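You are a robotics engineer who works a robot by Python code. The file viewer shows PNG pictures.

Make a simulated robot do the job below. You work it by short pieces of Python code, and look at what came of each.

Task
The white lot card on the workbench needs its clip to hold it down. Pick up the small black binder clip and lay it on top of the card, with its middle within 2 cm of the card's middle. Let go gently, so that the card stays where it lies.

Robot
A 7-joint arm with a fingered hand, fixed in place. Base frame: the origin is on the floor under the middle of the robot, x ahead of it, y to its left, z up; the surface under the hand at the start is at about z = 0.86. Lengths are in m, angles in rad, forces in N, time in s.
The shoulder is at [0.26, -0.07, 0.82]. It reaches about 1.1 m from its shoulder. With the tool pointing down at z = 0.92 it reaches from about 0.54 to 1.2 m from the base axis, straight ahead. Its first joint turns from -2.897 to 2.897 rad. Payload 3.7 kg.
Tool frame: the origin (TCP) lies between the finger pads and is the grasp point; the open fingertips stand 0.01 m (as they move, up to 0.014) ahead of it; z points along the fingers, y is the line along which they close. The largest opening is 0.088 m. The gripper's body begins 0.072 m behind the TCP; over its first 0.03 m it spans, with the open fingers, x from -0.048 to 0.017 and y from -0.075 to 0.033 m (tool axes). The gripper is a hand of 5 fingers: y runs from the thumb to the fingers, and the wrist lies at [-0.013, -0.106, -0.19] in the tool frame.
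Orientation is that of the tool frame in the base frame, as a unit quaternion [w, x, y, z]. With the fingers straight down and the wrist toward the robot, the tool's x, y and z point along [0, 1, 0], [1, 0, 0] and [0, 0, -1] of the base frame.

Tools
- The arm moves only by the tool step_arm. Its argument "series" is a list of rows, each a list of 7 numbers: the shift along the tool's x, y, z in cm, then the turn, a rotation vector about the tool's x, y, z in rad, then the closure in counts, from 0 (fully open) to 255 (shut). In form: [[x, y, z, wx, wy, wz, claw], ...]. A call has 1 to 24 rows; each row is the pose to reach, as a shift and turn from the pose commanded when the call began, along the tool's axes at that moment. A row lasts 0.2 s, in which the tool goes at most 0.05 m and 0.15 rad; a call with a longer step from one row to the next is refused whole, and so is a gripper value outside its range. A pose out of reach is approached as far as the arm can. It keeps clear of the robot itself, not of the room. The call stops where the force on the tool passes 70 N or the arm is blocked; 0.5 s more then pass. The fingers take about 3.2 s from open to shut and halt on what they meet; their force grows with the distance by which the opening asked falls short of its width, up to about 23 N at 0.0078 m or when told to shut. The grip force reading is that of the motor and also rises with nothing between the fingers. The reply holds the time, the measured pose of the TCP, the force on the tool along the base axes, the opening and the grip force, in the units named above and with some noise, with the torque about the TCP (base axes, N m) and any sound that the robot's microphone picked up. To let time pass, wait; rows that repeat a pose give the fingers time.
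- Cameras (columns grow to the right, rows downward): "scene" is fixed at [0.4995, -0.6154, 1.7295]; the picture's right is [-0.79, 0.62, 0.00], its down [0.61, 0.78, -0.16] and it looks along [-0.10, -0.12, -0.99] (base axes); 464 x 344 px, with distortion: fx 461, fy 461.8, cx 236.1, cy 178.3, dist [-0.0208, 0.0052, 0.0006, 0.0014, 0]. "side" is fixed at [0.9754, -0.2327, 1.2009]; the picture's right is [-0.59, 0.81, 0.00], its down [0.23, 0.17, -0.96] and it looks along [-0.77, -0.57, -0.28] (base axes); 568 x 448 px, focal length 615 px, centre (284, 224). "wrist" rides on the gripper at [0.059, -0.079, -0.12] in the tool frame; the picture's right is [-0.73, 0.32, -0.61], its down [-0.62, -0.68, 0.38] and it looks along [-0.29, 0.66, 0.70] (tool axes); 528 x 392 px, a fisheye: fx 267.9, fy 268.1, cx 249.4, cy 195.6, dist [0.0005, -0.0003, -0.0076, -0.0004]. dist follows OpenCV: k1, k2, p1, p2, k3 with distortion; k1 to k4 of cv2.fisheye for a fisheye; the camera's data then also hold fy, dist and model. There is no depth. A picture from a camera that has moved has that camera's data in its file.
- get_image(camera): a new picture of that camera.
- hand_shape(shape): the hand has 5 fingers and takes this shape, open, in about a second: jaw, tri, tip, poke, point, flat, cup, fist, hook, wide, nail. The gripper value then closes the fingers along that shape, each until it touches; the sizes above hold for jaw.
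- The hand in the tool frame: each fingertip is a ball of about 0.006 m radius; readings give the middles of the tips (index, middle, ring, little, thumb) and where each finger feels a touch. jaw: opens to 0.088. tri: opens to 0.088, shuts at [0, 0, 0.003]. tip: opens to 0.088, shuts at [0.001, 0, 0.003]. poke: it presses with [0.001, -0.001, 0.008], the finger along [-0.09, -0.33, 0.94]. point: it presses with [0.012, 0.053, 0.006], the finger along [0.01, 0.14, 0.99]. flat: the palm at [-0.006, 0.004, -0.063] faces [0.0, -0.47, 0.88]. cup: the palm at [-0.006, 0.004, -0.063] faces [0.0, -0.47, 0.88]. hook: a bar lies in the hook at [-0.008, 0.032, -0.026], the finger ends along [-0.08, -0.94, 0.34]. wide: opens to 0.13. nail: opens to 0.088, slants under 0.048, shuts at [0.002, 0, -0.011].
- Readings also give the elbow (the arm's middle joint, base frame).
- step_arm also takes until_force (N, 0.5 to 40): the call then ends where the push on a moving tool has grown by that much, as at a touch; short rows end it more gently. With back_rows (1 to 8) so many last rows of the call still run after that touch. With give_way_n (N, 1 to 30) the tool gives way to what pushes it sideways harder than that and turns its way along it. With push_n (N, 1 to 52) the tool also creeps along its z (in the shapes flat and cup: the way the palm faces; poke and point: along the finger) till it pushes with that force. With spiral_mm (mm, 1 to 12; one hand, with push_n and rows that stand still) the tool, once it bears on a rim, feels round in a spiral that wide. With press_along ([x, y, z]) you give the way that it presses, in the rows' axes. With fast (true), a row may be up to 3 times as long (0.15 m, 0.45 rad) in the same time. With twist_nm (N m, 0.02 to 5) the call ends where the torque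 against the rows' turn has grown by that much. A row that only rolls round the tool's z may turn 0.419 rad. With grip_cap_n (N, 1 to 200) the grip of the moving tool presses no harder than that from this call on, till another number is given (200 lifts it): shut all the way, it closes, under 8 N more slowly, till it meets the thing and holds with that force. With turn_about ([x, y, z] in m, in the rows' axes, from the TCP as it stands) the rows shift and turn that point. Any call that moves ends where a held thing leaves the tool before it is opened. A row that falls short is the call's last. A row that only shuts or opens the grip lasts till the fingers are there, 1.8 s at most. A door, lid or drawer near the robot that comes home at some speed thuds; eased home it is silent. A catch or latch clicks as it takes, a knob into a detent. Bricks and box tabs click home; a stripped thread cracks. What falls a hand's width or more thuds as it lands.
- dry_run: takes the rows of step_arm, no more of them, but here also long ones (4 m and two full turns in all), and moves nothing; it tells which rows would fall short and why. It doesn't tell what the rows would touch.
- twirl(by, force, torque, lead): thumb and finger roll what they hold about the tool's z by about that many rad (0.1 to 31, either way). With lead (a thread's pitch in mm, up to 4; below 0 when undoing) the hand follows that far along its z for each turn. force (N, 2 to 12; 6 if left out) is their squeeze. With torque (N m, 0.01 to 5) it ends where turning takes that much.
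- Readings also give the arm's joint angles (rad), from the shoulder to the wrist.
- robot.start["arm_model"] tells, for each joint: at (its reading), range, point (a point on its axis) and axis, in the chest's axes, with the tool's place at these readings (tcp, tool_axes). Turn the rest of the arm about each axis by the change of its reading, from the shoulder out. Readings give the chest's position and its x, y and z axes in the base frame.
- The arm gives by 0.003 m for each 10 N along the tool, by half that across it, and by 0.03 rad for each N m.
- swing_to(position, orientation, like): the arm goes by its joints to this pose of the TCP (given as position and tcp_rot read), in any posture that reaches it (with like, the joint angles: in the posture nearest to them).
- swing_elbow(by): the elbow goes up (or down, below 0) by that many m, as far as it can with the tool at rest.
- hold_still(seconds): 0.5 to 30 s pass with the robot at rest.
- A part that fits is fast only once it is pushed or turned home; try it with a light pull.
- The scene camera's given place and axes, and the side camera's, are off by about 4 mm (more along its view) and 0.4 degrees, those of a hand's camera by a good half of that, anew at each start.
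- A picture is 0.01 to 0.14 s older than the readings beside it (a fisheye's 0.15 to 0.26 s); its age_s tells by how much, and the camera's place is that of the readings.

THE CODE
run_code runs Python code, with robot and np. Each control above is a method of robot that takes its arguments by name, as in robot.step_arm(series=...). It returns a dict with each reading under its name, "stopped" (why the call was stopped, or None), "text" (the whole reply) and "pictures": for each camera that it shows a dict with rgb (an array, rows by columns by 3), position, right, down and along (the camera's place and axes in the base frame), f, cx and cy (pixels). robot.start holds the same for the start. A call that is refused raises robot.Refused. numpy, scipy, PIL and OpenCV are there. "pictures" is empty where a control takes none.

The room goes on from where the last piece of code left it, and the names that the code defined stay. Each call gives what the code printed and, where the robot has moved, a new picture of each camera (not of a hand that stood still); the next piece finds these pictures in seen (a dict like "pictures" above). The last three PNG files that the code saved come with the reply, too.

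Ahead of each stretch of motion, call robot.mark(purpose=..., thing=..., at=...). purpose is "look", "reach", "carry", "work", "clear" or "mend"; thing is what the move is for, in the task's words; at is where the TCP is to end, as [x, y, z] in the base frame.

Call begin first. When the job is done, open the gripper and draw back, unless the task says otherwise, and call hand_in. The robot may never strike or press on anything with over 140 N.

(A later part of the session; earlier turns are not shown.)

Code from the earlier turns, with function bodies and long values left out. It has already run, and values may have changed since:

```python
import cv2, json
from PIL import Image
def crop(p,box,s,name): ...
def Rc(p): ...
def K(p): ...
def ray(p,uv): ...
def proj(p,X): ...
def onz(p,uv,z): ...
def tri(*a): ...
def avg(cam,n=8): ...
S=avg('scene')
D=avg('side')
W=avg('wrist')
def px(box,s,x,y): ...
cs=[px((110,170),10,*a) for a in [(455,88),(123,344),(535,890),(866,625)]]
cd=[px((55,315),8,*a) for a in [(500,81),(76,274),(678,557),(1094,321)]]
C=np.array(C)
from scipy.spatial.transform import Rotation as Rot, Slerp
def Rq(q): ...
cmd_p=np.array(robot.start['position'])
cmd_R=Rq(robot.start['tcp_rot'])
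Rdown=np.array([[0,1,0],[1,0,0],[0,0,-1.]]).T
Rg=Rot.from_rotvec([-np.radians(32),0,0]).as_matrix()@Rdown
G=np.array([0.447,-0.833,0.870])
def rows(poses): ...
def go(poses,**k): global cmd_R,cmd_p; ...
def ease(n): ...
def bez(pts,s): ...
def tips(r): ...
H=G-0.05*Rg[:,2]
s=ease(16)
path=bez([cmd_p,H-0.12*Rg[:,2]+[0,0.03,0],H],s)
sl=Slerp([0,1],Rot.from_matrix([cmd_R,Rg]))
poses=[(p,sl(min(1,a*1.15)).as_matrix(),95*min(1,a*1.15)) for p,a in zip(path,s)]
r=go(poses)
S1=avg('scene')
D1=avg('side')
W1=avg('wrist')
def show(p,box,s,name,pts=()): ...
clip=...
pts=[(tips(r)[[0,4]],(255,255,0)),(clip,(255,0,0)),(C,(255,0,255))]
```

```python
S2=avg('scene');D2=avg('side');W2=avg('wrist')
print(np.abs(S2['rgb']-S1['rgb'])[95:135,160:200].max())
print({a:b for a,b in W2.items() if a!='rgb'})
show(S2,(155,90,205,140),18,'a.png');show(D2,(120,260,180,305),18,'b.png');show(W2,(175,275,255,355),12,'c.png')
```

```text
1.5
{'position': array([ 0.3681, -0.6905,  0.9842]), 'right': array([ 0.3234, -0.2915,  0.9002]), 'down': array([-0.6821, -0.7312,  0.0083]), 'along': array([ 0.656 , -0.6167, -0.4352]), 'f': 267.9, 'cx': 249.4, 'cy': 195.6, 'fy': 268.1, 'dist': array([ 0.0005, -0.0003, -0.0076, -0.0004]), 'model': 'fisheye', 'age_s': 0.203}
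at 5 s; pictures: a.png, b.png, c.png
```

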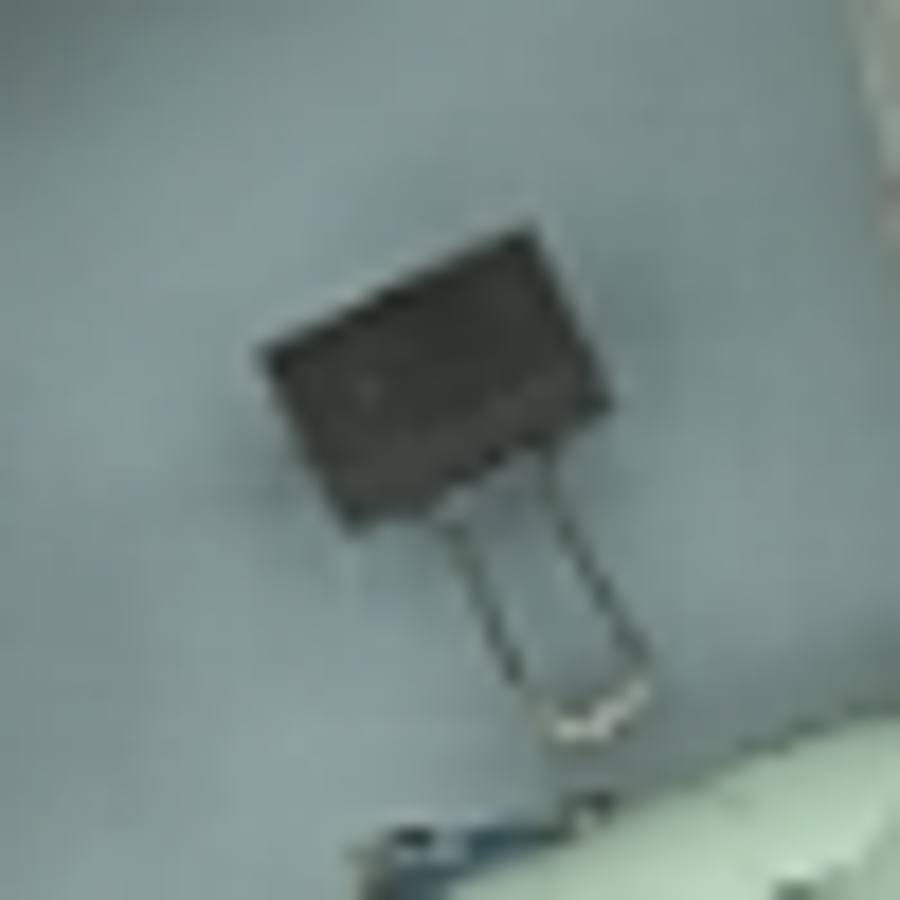

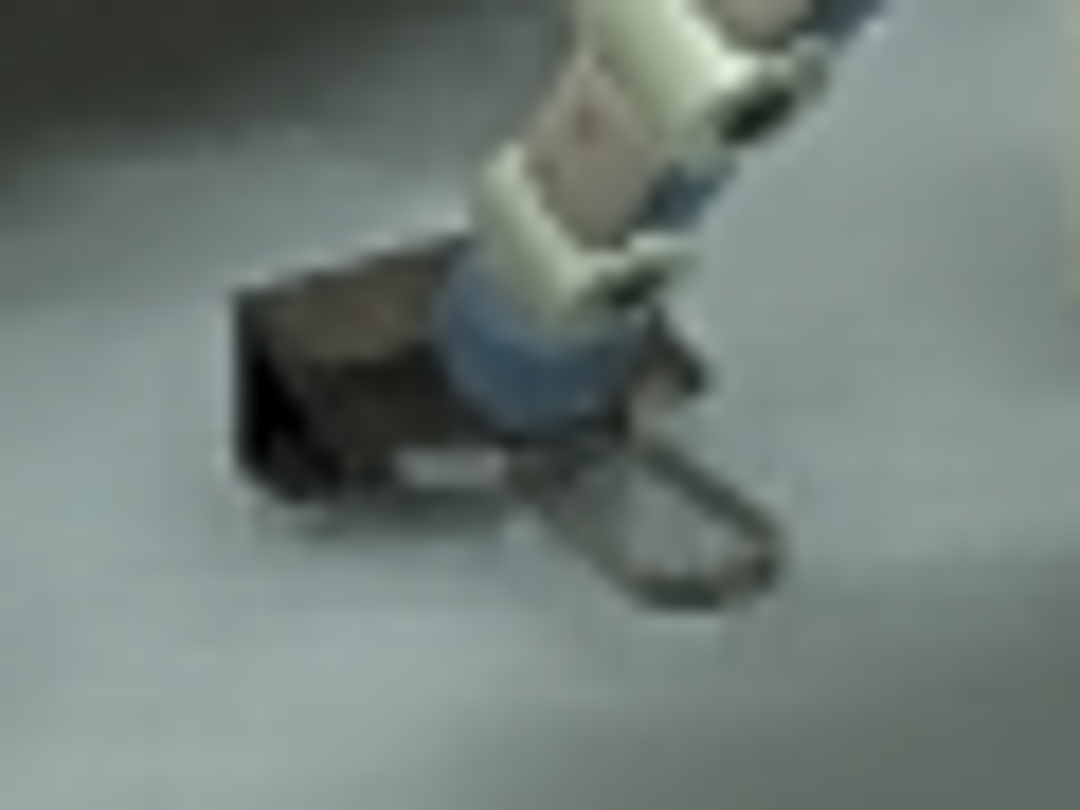

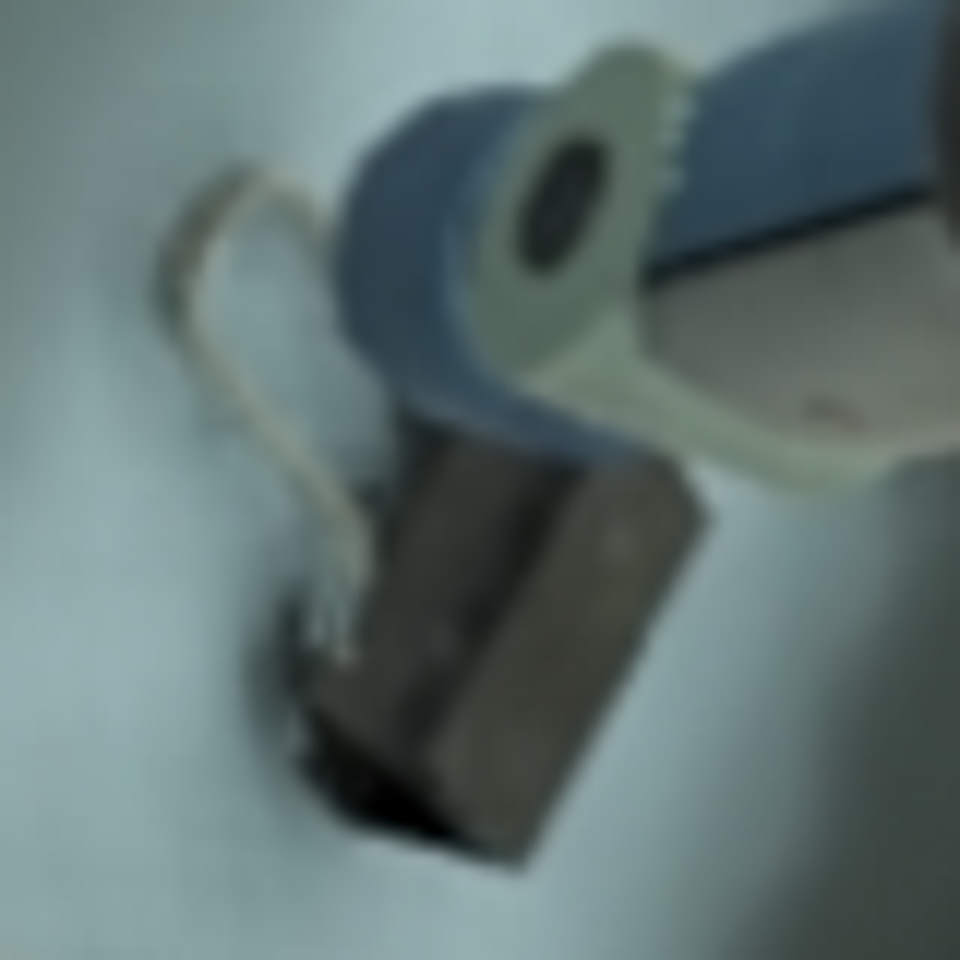

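```python
s_=lambda x,y:(S2,px((155,90),18,x,y))
d_=lambda x,y:(D2,px((120,260),18,x,y))
w_=lambda x,y:(W2,px((175,275),12,x,y))
A=[s_(255,352),d_(237,293),w_(712,520)]
B=[s_(530,222),w_(525,872)]
print('A',tri(*A),tri(*A[:2]),tri(A[0],A[2]),tri(*A[1:]))
print('B',tri(*B))
for q in A+B: print(onz(*q,0.874).round(4))
print('front',onz(*s_(350,538),0.865).round(4),onz(*s_(615,408),0.865).round(4),tri(s_(615,408),d_(705,380)),tri(s_(615,408),w_(295,690)))
print('handle',tri(s_(610,725),d_(735,595)),tri(s_(610,725),w_(195,230)))
show(W2,(140,0,340,180),6,'a.png',[(C,(255,0,255))])
show(D2,(130,90,330,320),5,'b.png',[(np.array(r['position'])+Rq(r['tcp_rot'])@[-0.013,-0.106,-0.19],(255,0,0)),(W2['position'],(255,0,0))])
show(S2,(150,40,350,220),5,'c.png',[(np.array(r['position'])+Rq(r['tcp_rot'])@[-0.013,-0.106,-0.19],(255,0,0)),(W2['position'],(255,0,0))])
```

```text
A (array([ 0.4346, -0.9061,  0.8748]), [0.0019, 0.002, 0.0012]) (array([ 0.4336, -0.907 ,  0.8741]), [0.0018, 0.0018]) (array([ 0.4356, -0.908 ,  0.8738]), [0.0008, 0.0008]) (array([ 0.4349, -0.9028,  0.8756]), [0.0004, 0.0004])
B (array([ 0.4035, -0.9014,  0.8738]), [0.0006, 0.0006])
[ 0.4348 -0.9083  0.874 ]
[ 0.4327 -0.9053  0.874 ]
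[ 0.4361 -0.907   0.874 ]
[ 0.403  -0.9016  0.874 ]
[ 0.404  -0.9006  0.874 ]
front [ 0.4386 -0.8883  0.865 ] [ 0.4073 -0.8822  0.865 ] (array([ 0.4064, -0.8818,  0.8636]), [0.0012, 0.0012]) (array([ 0.4077, -0.883 ,  0.8617]), [0.0007, 0.0007])
handle (array([ 0.4277, -0.8554,  0.8586]), [0.0011, 0.0011]) (array([ 0.4294, -0.856 ,  0.8574]), [0.0011, 0.0011])
at 5 s; pictures: a.png, b.png, c.png
```

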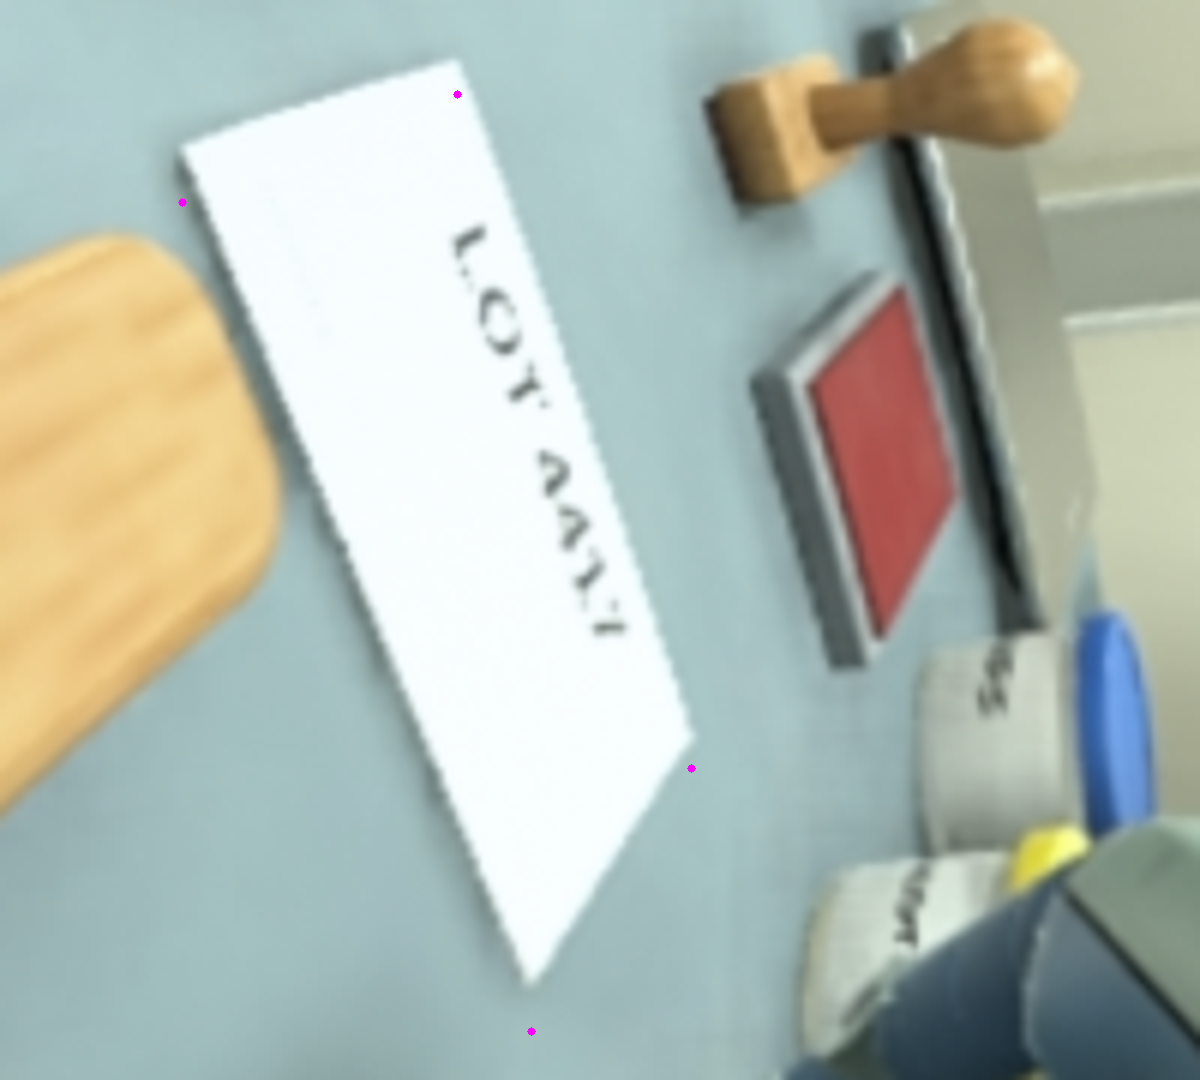

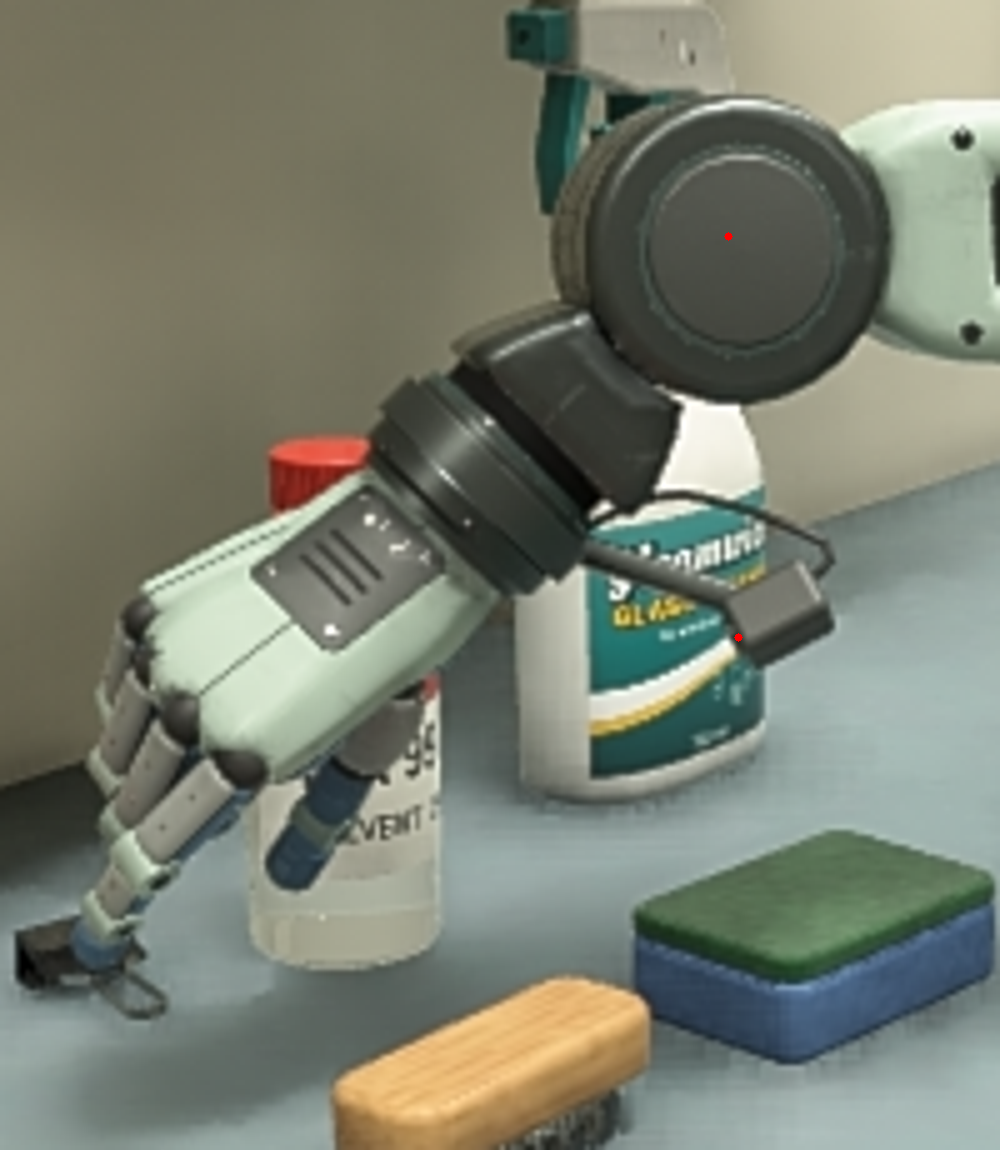

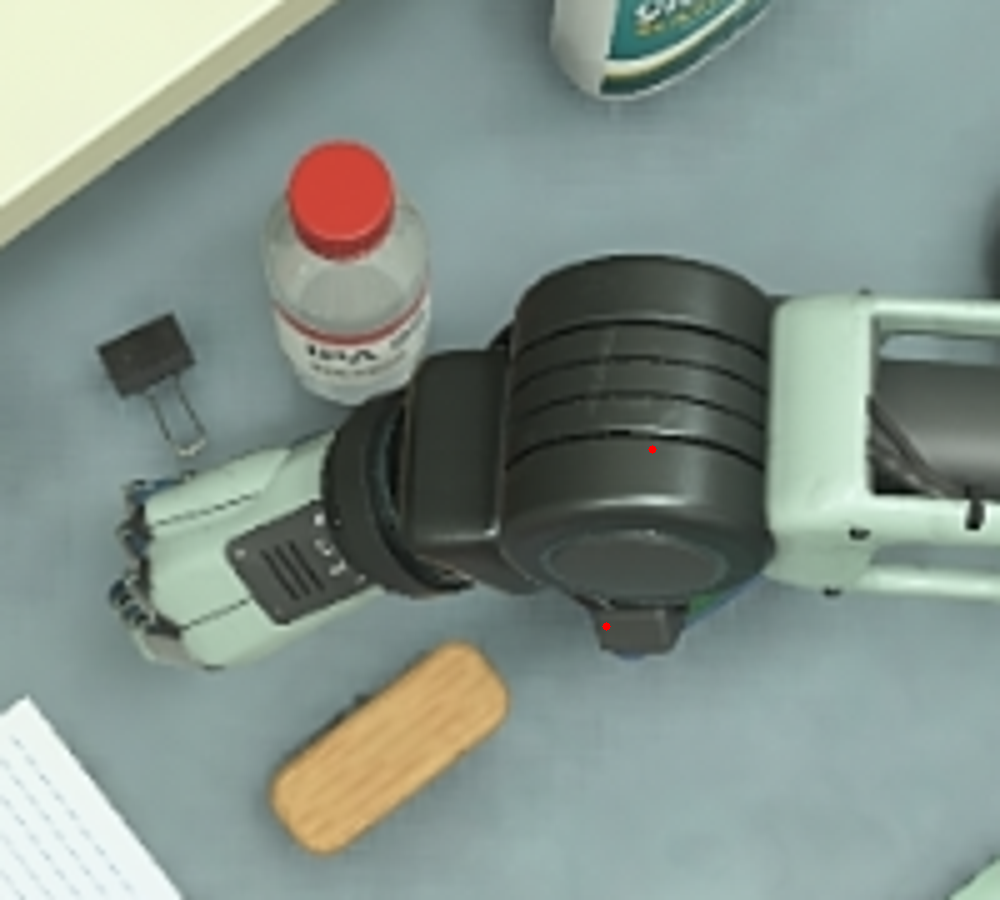

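```python
r1=r
print('wall',onz(D,(0,287),0.86).round(3),onz(D,(225,217),0.86).round(3))
t1=tips(r1)
show(W2,(235,175,295,225),16,'a.png',[(t1[[0,4]],(255,255,0))])
show(D2,(135,240,210,295),14,'b.png',[(t1[[0,4]],(255,255,0))])
show(W,(40,130,300,380),4,'c.png',[(tips(robot.start),(255,255,0))])
```

```text
wall [ 0.553 -1.054  0.86 ] [ 0.082 -1.038  0.86 ]
at 5 s; pictures: a.png, b.png, c.png
```

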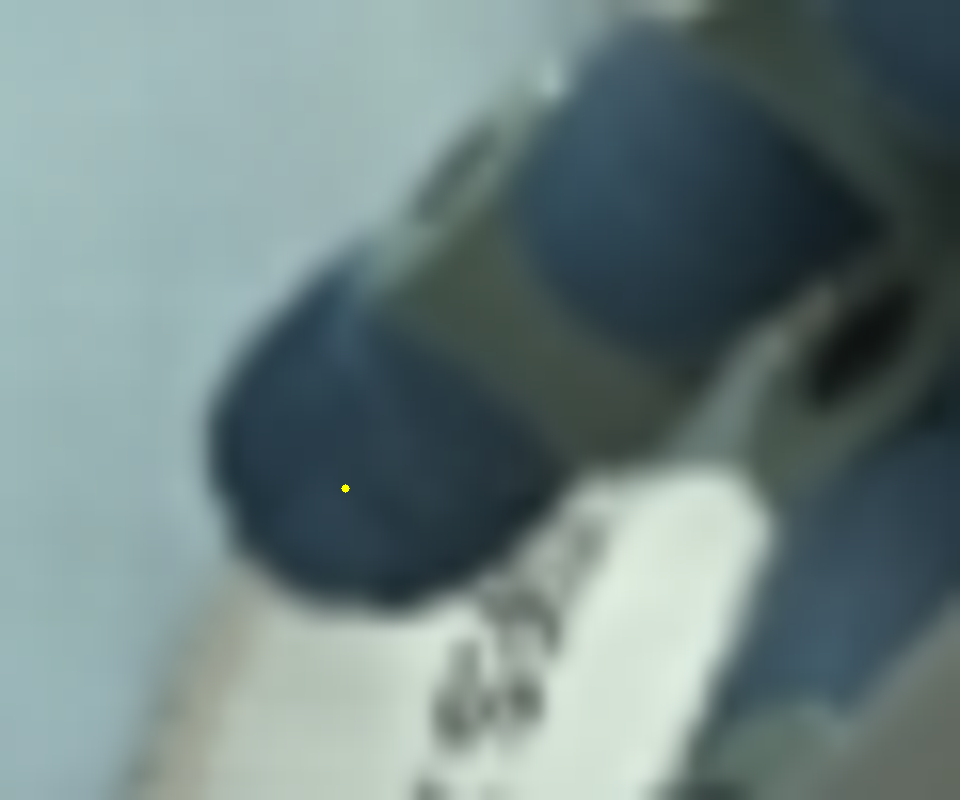

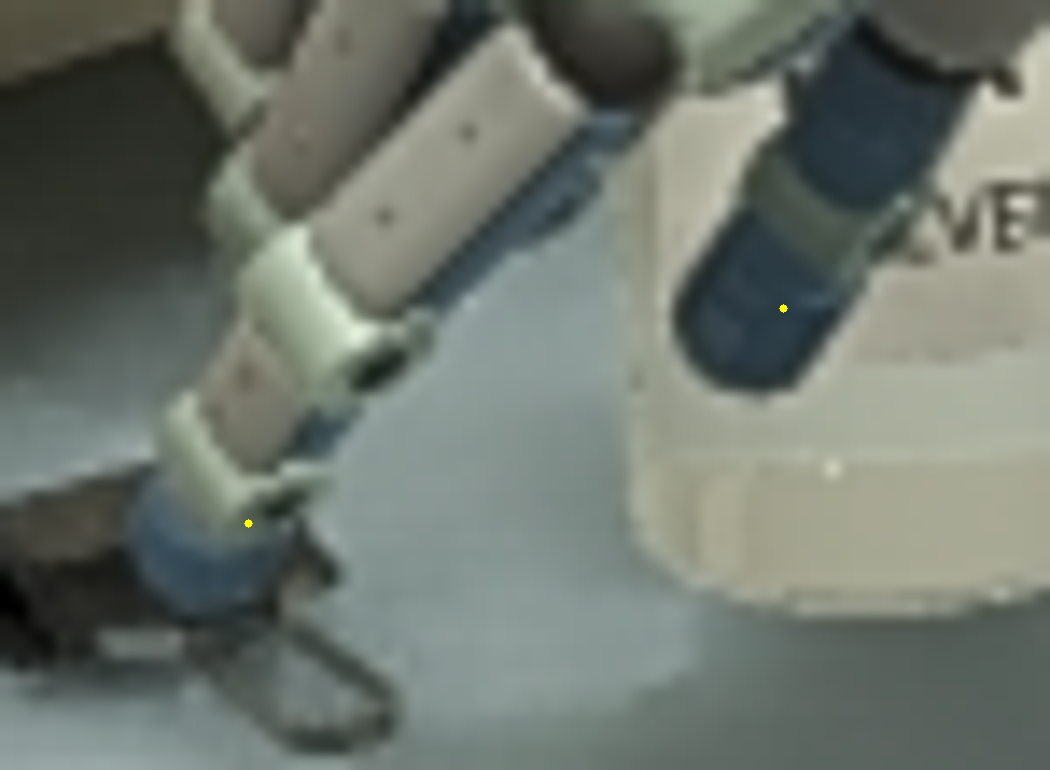

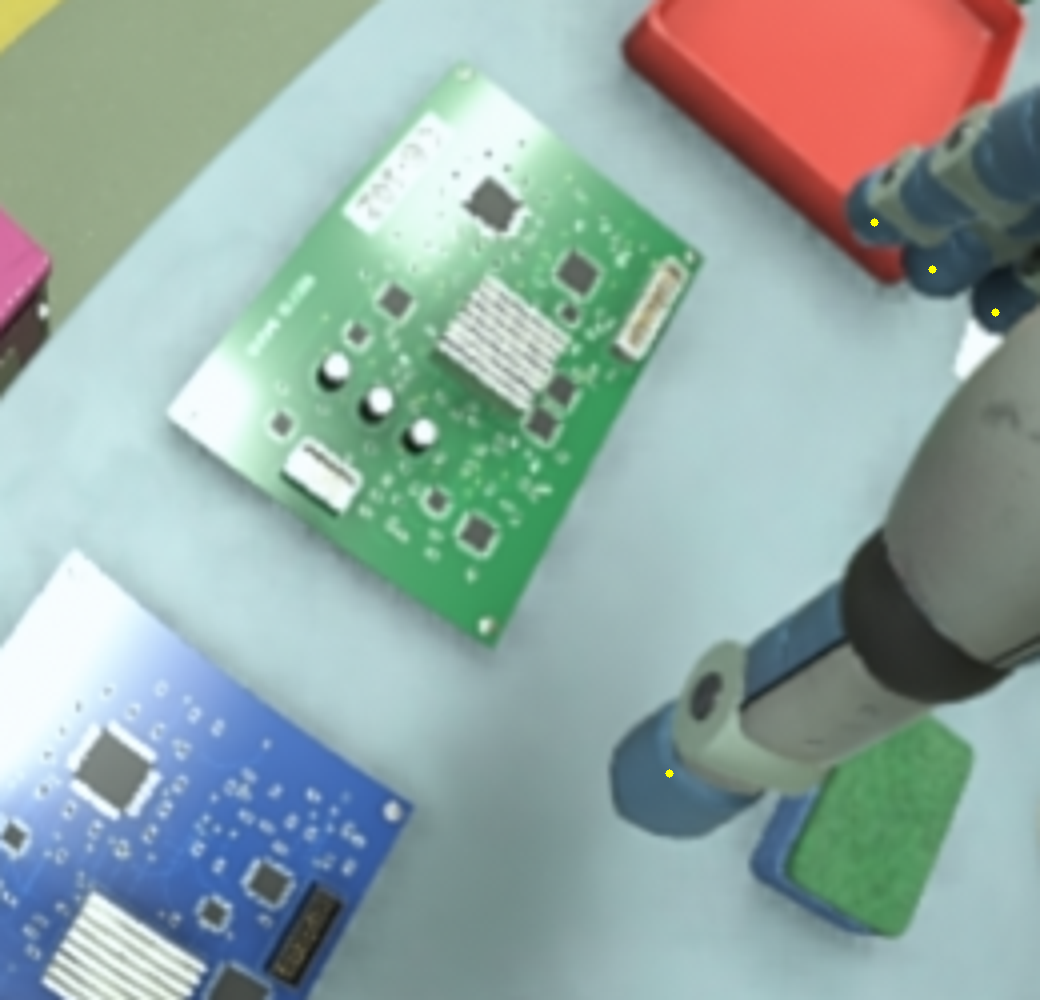

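```python
show(S,(260,200,410,344),7,'a.png')
show(D,(320,298,525,428),6,'b.png')
show(W,(75,138,225,298),7,'c.png')
```

```text
at 5 s; pictures: a.png, b.png, c.png
```

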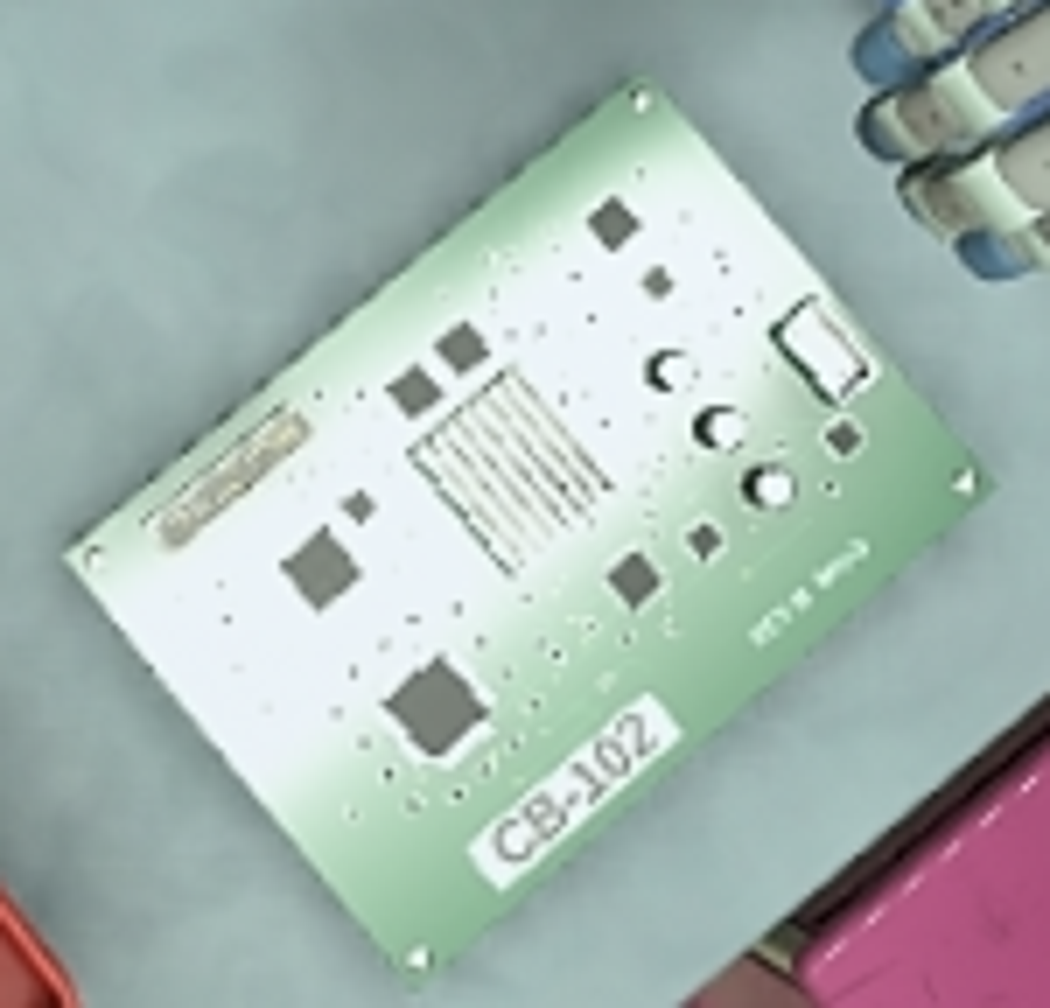

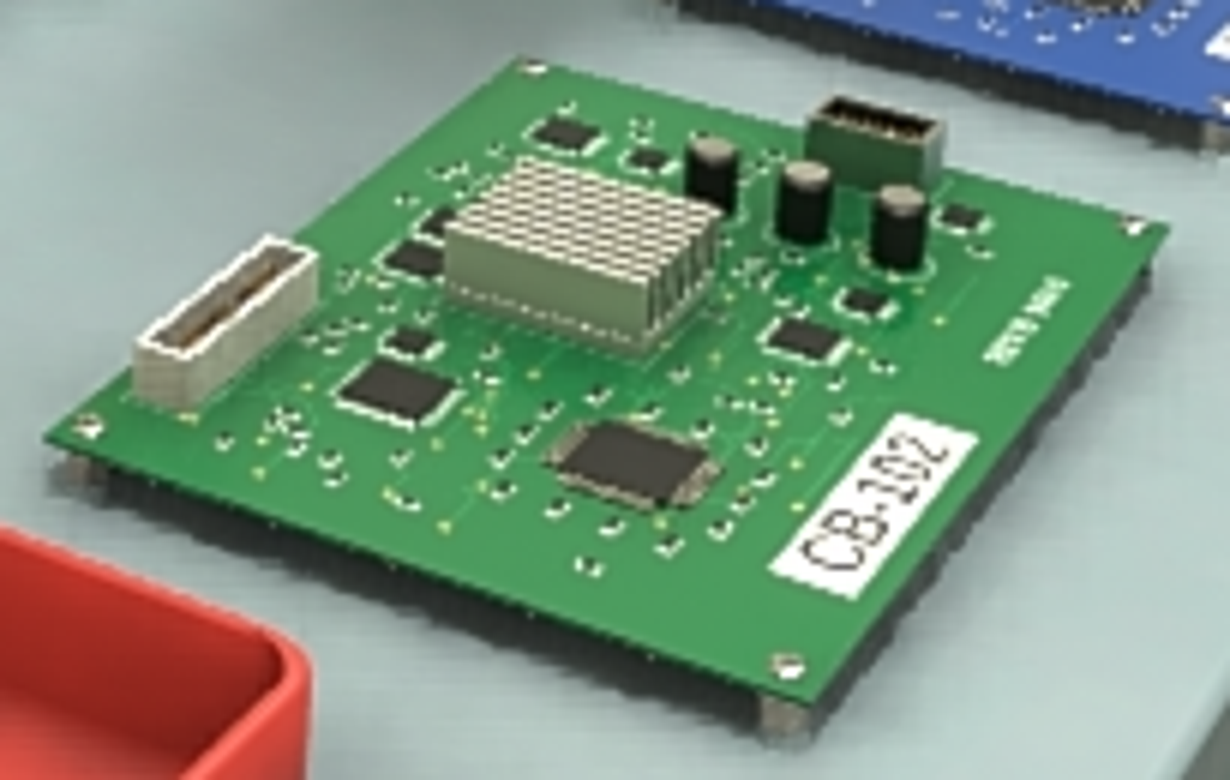

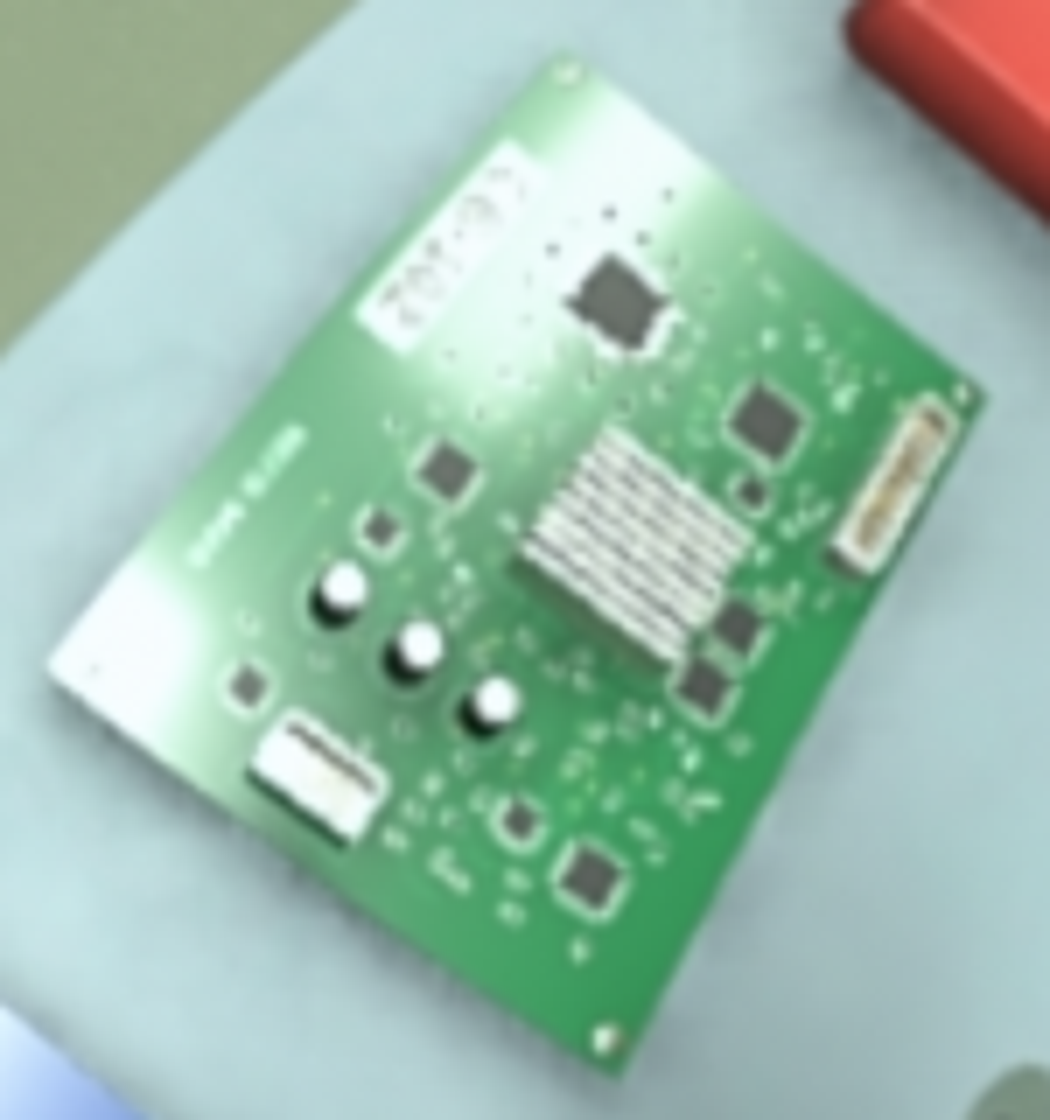

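```python
from scipy.optimize import least_squares
def adj(p,d):
    q=dict(p);R=Rc(p);U,_,Vt=np.linalg.svd(R);R=U@Vt
    q['position']=np.array(p['position'])+R.T@d[:3]
    R2=Rot.from_rotvec(d[3:6]).as_matrix()@R;q['right'],q['down'],q['along']=R2;return q
cams={'S':(S,0),'D':(D,1),'W0':(W,2),'W1':(W2,2)}
obs={}
cw=[px((140,0),6,*a) for a in [(530,992),(697,738),(458,58),(180,147)]]
for i in range(4): obs['c%d'%i]=[('S',cs[i]),('D',cd[i]),('W1',cw[i])]
obs['A']=[('S',A[0][1]),('D',A[1][1]),('W1',A[2][1])]
obs['B']=[('S',B[0][1]),('W1',B[1][1])]
for i,(a,b,c) in enumerate([((613,223),(566,131),(592,877)),((321,568),(398,388),(766,423)),((436,706),(632,459),(619,302)),((634,579),(805,337),(447,470)),((843,437),(961,215),(248,685))]):
    obs['p%d'%i]=[('S',px((260,200),7,*a)),('D',px((320,298),6,*b)),('W0',px((75,138),7,*c))]
obs['cap']=[('S',px((150,40),5,341,190)),('D',px((130,90),5,322,452))]
t0=tips(robot.start)
fixed=[('W1',px((235,175),16,365,460),t1[0],1.0),('D',px((135,240),14,205,540),t1[0],0.7),('D',px((135,240),14,748,322),t1[4],0.7),
 ('W1',px((175,275),12,512,262),t1[4],1.5),('W0',px((40,130),4,676,770),t0[4],1.5),
 ('D',px((0,0),2,885,243),t0[0],1.),('D',px((0,0),2,858,244),t0[1],1.),('D',px((0,0),2,836,239),t0[2],1.),
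 ('S',px((260,200),7,893,125),t0[2],1.),('S',px((260,200),7,886,53),t0[3],1.),('S',px((260,200),7,992,243),t0[0],1.)]
def bundle():
    names=list(obs);X0=np.array([tri(*[(cams[c][0],u) for c,u in obs[n]])[0] for n in names])
    sig=np.array([[.003,.003,.005,.005,.005,.005]]*2+[[.002,.002,.003,.004,.004,.004]])
    def f(v):
        d=v[:18].reshape(3,6);X=v[18:].reshape(-1,3);cc={k:adj(p,d[i]) for k,(p,i) in cams.items()}
        res=[(d/sig).ravel()]
        for n,x in zip(names,X):
            for c,u in obs[n]: res.append((proj(cc[c],x)[0]-u)/(0.8 if c[0]=='W' else 0.4))
        for c,u,x,sg in fixed: res.append((proj(cc[c],x)[0]-u)/sg)
        res.append((X[:4,2]-X[:4,2].mean())/0.0003)
        return np.concatenate(res)
    o=least_squares(f,np.r_[np.zeros(18),X0.ravel()],x_scale=0.003)
    d=o.x[:18].reshape(3,6);X=dict(zip(names,o.x[18:].reshape(-1,3)));cc={k:adj(p,d[i]) for k,(p,i) in cams.items()}
    print(d.round(4),o.cost)
    for n in names: print(n,X[n].round(4),[(c,(proj(cc[c],X[n])[0]-u).round(1).tolist()) for c,u in obs[n]])
    for c,u,x,sg in fixed: print(c,(proj(cc[c],x)[0]-u).round(1))
    return d,X,cc
dd,X,cc=bundle()
u=X['A']-X['B'];u[2]=0;print(np.linalg.norm(u));u/=np.linalg.norm(u);v=np.array([-u[1],u[0],0]);print(u,v)
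def RB(lean):
    y=-u;z=-np.sin(lean)*v-np.cos(lean)*np.array([0,0,1.]);return np.array([np.cross(y,z),y,z]).T
G2=(X['A']+X['B'])/2+0.008*v;G2[2]=0.87
for L in (15,20,25,30):
    R2=RB(np.radians(L));H2=G2-0.05*R2[:,2]
    ps=[]
    for a in np.linspace(0.125,1,8):
        ang=a*(np.pi+np.arctan2(-u[1],u[0]))
        z=(1-a)*cmd_R[:,2]+a*R2[:,2];z/=np.linalg.norm(z)
        ax=np.cross([0,0,-1],z);Rl=Rot.from_rotvec(ax/np.linalg.norm(ax)*np.arccos(-z[2])).as_matrix()
        ps.append(((1-a)*cmd_p+a*H2,Rl@Rdown@Rot.from_rotvec([0,0,ang]).as_matrix(),110))
    print(L,robot.dry_run(series=rows(ps+[(G2,R2,110)]))['text'])
```

```text
[[ 0.0014  0.0007  0.0085  0.0027 -0.0037  0.0044]
 [ 0.0024 -0.0022 -0.0026  0.001  -0.0022 -0.0015]
 [-0.0008  0.0013  0.0017 -0.0008  0.0007  0.001 ]] 9.655732737299697
c0 [ 0.5339 -0.8116  0.8637] [('S', [-0.1, 0.1]), ('D', [0.1, 0.2]), ('W1', [0.4, 0.5])]
c1 [ 0.6109 -0.811   0.8637] [('S', [0.2, -0.1]), ('D', [-0.1, 0.1]), ('W1', [-0.5, -0.0])]
c2 [ 0.6104 -0.683   0.8635] [('S', [-0.0, 0.1]), ('D', [-0.1, -0.2]), ('W1', [-0.2, -0.2])]
c3 [ 0.5335 -0.6837  0.8635] [('S', [0.0, 0.3]), ('D', [-0.0, -0.3]), ('W1', [-0.1, 0.2])]
A [ 0.4333 -0.8993  0.8771] [('S', [0.4, 0.0]), ('D', [-0.3, -0.0]), ('W1', [-0.0, -0.1])]
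B [ 0.4025 -0.8932  0.8772] [('S', [-0.0, 0.0]), ('W1', [-0.0, 0.0])]
p0 [ 0.3132 -0.5141  0.8698] [('S', [0.1, -0.0]), ('D', [-0.1, 0.0]), ('W0', [-0.1, -0.2])]
p1 [ 0.4297 -0.4929  0.8697] [('S', [-0.0, -0.1]), ('D', [0.0, 0.0]), ('W0', [0.2, -0.3])]
p2 [ 0.4287 -0.4482  0.8703] [('S', [-0.2, -0.1]), ('D', [0.1, -0.0]), ('W0', [0.0, 0.0])]
p3 [ 0.3677 -0.4409  0.8694] [('S', [-0.1, -0.1]), ('D', [0.1, 0.0]), ('W0', [0.1, -0.2])]
p4 [ 0.3015 -0.4348  0.8693] [('S', [-0.0, 0.0]), ('D', [0.0, -0.0]), ('W0', [-0.0, 0.0])]
cap [ 0.3503 -0.8487  1.0107] [('S', [-0.2, -0.0]), ('D', [0.2, 0.0])]
W1 [0.3 0.1]
D [ 0.4 -0. ]
D [-0.2  0.1]
W1 [ 0.7 -0.7]
W0 [-0.7  0.4]
D [-0.7  1.1]
D [0.3 0.3]
D [ 0.2 -0.8]
S [ 0.5 -0.3]
S [-0.2  0.4]
S [ 0.3 -0.4]
0.03143685132043528
[ 0.98125137 -0.19273232  0.        ] [0.19273232 0.98125137 0.        ]
15 would fall short: row 8, 9 (row 8: joint 6 at its end (1 is at the shoulder); short by 0.004 m and 1.798 rad; another posture of the arm reaches the last pose)
fingertips at the last pose, as now bent (base frame): [[0.385, -0.881, 0.868], [0.425, -0.87, 0.907], [0.431, -0.856, 0.911], [0.434, -0.846, 0.914], [0.452, -0.894, 0.869]]
20 would fall short: row 8, 9 (row 8: joint 6 at its end (1 is at the shoulder); short by 0.004 m and 1.623 rad; another posture of the arm reaches the last pose)
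fingertips at the last pose, as now bent (base frame): [[0.385, -0.882, 0.868], [0.426, -0.867, 0.906], [0.431, -0.853, 0.908], [0.434, -0.843, 0.91], [0.452, -0.894, 0.869]]
25 would fall short: row 8, 9 (row 8: joint 3, 6 at its end (1 is at the shoulder); short by 0.003 m and 1.274 rad; another posture of the arm reaches the last pose)
fingertips at the last pose, as now bent (base frame): [[0.385, -0.882, 0.868], [0.426, -0.864, 0.904], [0.432, -0.85, 0.905], [0.435, -0.84, 0.906], [0.452, -0.895, 0.869]]
30 would fall short: row 8, 9 (row 8: joint 6, 7 at its end (1 is at the shoulder); short by 0.002 m and 0.942 rad; another posture of the arm reaches the last pose)
fingertips at the last pose, as now bent (base frame): [[0.385, -0.882, 0.868], [0.427, -0.861, 0.902], [0.432, -0.847, 0.901], [0.436, -0.837, 0.902], [0.452, -0.895, 0.869]]
at 5 s; pictures: scene, wrist, side
```

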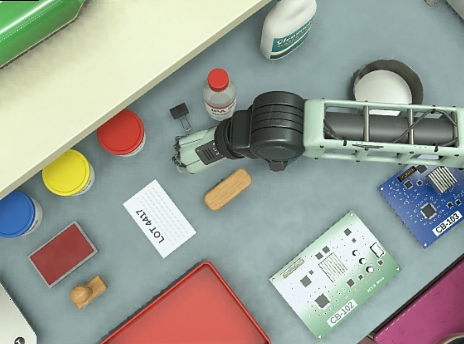

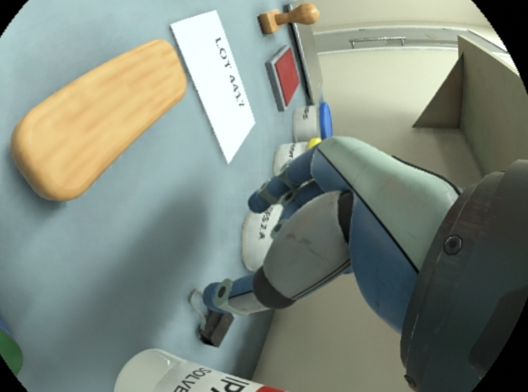

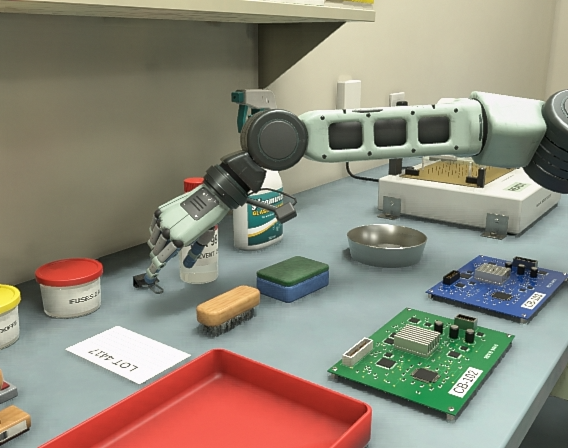

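```python
def rows(poses):
    out=[];prev=np.zeros(3)
    for p,R,c in poses:
        w=Rot.from_matrix(cmd_R.T@R).as_rotvec();n=np.linalg.norm(w)
        if n>1e-6:
            w2=w-2*np.pi*w/n
            if np.linalg.norm(w2-prev)<np.linalg.norm(w-prev): w=w2
        prev=w;out.append(list(map(float,np.r_[100*cmd_R.T@(p-cmd_p),w,c])))
    return out
am=robot.start['arm_model'];chest=np.array(robot.start['chest position'])
def FK(q):
    R=np.eye(3);t=np.zeros(3);pts=[]
    for i in range(7):
        p=np.array(am['point'][i]);a=np.array(am['axis'][i]);pts.append(R@p+t+chest)
        Ri=Rot.from_rotvec(a/np.linalg.norm(a)*(q[i]-am['at'][i])).as_matrix();t=R@(p-Ri@p)+t;R=R@Ri
    return R@np.array(am['tcp'])+t+chest,R@np.array(am['tool_axes']).T,np.array(pts)
def IK(q,p,R):
    q=np.array(q,float)
    def e(q):
        a,b,_=FK(q);return np.r_[p-a,Rot.from_matrix(R@b.T).as_rotvec()]
    for it in range(15):
        e0=e(q);J=np.array([(e(q+1e-5*np.eye(7)[i])-e0)/1e-5 for i in range(7)]).T
        q-=J.T@np.linalg.solve(J@J.T+1e-5*np.eye(6),e0)
    return q
print(FK(r1['joint angles'])[0],r1['position'])
# hand model: spheres in tool frame
def seg(a,b,ra,rb=None,n=5): rb=rb or ra; return [np.r_[np.array(a)*(1-t)+np.array(b)*t,ra*(1-t)+rb*t] for t in np.linspace(0,1,n)]
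def hand(h):
    return np.array(seg([0,h,.004],[.005,h+.004,-.028],.007,.009)+seg([.005,h+.004,-.028],[.009,.02,-.06],.009,.01)
     +sum([seg([x,.028,-.03-dz],[x,.022,-.065],.008,.011) for x,dz in ((-.009,0),(-.024,.004),(-.039,.012))],[])
     +seg([0,-h,.003],[.003,-.038,-.035],.007,.009)+seg([.003,-.038,-.035],[.002,-.03,-.075],.012,.017)
     +sum([seg([x,.018,-.07],[x,-.04,-.11],.014,.017) for x in (-.033,-.015,.003)],[])
     +seg([-.013,-.058,-.126],[-.013,-.106,-.19],.037,.055)+seg([.062,-.085,-.127],[.067,-.097,-.139],.02,n=2))
Hm=hand(0.034);R1=Rq(r1['tcp_rot']);Pw=np.array(r1['position'])+Hm[:,:3]@R1.T
def showm(p,box,s,name):
    im=np.array(Image.fromarray(np.asarray(p['rgb']).astype('uint8')).crop(box).resize(((box[2]-box[0])*s,(box[3]-box[1])*s),Image.BICUBIC))
    for x,rr in zip(Pw,Hm[:,3]):
        uu=proj(p,x)[0];cv2.circle(im,(int((uu[0]+.5-box[0])*s),int((uu[1]+.5-box[1])*s)),int(s*p['f']*rr/((x-p['position'])@p['along'])),(255,255,0),1)
    Image.fromarray(im).save(name)
showm(adj(D2,dd[1]),(120,90,330,310),5,'a.png');showm(adj(S2,dd[0]),(150,60,330,200),6,'b.png')
cyl={'bottle':(0.350,-0.8487,0.029,0.985),'cap':(0.350,-0.8487,0.017,1.012),'tub':(0.530,-0.908,0.045,0.916),'table':(0.4,-0.8,2,0.862),'spray':(0.18,-0.905,0.06,1.13)}
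for i,x in enumerate((.41,.44,.47)): cyl['brush%d'%i]=(x,-0.709,0.022,0.894)
def clear(p,R,h=0.03):
    M=hand(h);Q=p+M[:,:3]@R.T;o={}
    for k,(x,y,rr,zt) in cyl.items():
        dr=np.hypot(Q[:,0]-x,Q[:,1]-y)-rr;dz=Q[:,2]-zt
        d=np.where((dr>0)&(dz>0),np.hypot(dr,dz),np.maximum(dr,dz))-M[:,3];k=k.rstrip('012');o[k]=min(o.get(k,9),round(float(d.min()),3))
    return o
print('spray',tri((cc['S'],px((0,0),3,815,178)),(cc['D'],px((0,0),2,500,499))))
def Rzy(z,ang):
    z=z/np.linalg.norm(z);ax=np.cross([0,0,-1],z);Rl=Rot.from_rotvec(ax/np.linalg.norm(ax)*np.arccos(-z[2])).as_matrix()
    return Rl@Rdown@Rot.from_rotvec([0,0,ang]).as_matrix()
angB=np.pi+np.arctan2(-u[1],u[0])
G2[2]=0.873
for L in (15,20,25,30):
    R2=RB(np.radians(L));H2=G2-0.05*R2[:,2]
    ps=[((1-a)*cmd_p+a*H2,Rzy((1-a)*cmd_R[:,2]+a*R2[:,2],a*angB),110) for a in np.linspace(1/12,1,12)]+[(G2,R2,110)]
    print(L,robot.dry_run(series=rows(ps))['text'].split('\n')[0],clear(G2,R2))
    if L==25:
        q=r1['joint angles']
        for p,R,c in ps: q=IK(q,p,R);print(q.round(2),FK(q)[2][3].round(2),clear(p,R))
```

```text
[ 0.44656544 -0.80389355  0.91681426] [0.4478, -0.8038, 0.9145]
spray (array([ 0.2128, -0.862 ,  0.8644]), [0.0007, 0.0007])
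15 every row is in reach {'bottle': 0.01, 'cap': 0.022, 'tub': 0.017, 'table': 0.0, 'spray': 0.139, 'brush': 0.094}
20 every row is in reach {'bottle': 0.009, 'cap': 0.021, 'tub': 0.018, 'table': 0.0, 'spray': 0.14, 'brush': 0.088}
25 every row is in reach {'bottle': 0.008, 'cap': 0.02, 'tub': 0.018, 'table': 0.0, 'spray': 0.141, 'brush': 0.083}
[-0.91 -0.89 -1.77  1.58 -0.89  0.49 -0.68] [ 0.07 -0.39  1.11] {'bottle': 0.043, 'cap': 0.055, 'tub': 0.052, 'table': 0.037, 'spray': 0.147, 'brush': 0.054}
[-0.97 -0.72 -2.    1.65 -0.92  0.23 -0.29] [ 0.11 -0.36  1.16] {'bottle': 0.045, 'cap': 0.057, 'tub': 0.045, 'table': 0.034, 'spray': 0.166, 'brush': 0.05}
[-1.29 -0.49 -2.52  1.7  -0.85 -0.03  0.11] [ 0.21 -0.32  1.21] {'bottle': 0.042, 'cap': 0.053, 'tub': 0.043, 'table': 0.032, 'spray': 0.18, 'brush': 0.047}
[-1.83 -0.42 -3.2   1.73 -0.57 -0.15  0.28] [ 0.32 -0.29  1.23] {'bottle': 0.03, 'cap': 0.042, 'tub': 0.044, 'table': 0.03, 'spray': 0.178, 'brush': 0.048}
[-2.2  -0.47 -3.65  1.73 -0.15 -0.14  0.25] [ 0.39 -0.28  1.22] {'bottle': 0.019, 'cap': 0.031, 'tub': 0.048, 'table': 0.029, 'spray': 0.166, 'brush': 0.049}
[-2.47 -0.59 -4.    1.7   0.18 -0.06  0.32] [ 0.46 -0.27  1.19] {'bottle': 0.01, 'cap': 0.022, 'tub': 0.055, 'table': 0.029, 'spray': 0.158, 'brush': 0.054}
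[-2.63 -0.77 -4.29  1.64  0.41  0.12  0.48] [ 0.54 -0.27  1.14] {'bottle': 0.005, 'cap': 0.017, 'tub': 0.063, 'table': 0.031, 'spray': 0.153, 'brush': 0.063}
[-2.69 -0.96 -4.51  1.55  0.56  0.37  0.71] [ 0.59 -0.28  1.08] {'bottle': 0.005, 'cap': 0.017, 'tub': 0.062, 'table': 0.033, 'spray': 0.152, 'brush': 0.072}
[-2.67 -1.11 -4.66  1.43  0.62  0.65  0.97] [ 0.61 -0.3   1.03] {'bottle': 0.009, 'cap': 0.021, 'tub': 0.052, 'table': 0.036, 'spray': 0.155, 'brush': 0.079}
[-2.6  -1.19 -4.74  1.29  0.63  0.93  1.23] [ 0.61 -0.33  0.99] {'bottle': 0.011, 'cap': 0.023, 'tub': 0.043, 'table': 0.039, 'spray': 0.155, 'brush': 0.09}
[-2.51 -1.23 -4.78  1.12  0.64  1.2   1.48] [ 0.59 -0.36  0.98] {'bottle': 0.007, 'cap': 0.019, 'tub': 0.035, 'table': 0.043, 'spray': 0.151, 'brush': 0.086}
[-2.4  -1.24 -4.78  0.93  0.67  1.46  1.73] [ 0.56 -0.4   0.97] {'bottle': 0.004, 'cap': 0.016, 'tub': 0.031, 'table': 0.046, 'spray': 0.149, 'brush': 0.084}
[-2.37 -1.29 -4.75  0.9   0.69  1.42  1.77] [ 0.55 -0.41  0.95] {'bottle': 0.008, 'cap': 0.02, 'tub': 0.018, 'table': 0.0, 'spray': 0.141, 'brush': 0.083}
30 every row is in reach {'bottle': 0.007, 'cap': 0.019, 'tub': 0.018, 'table': 0.001, 'spray': 0.142, 'brush': 0.079}
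at 5 s; pictures: scene, wrist, side, a.png, b.png
```

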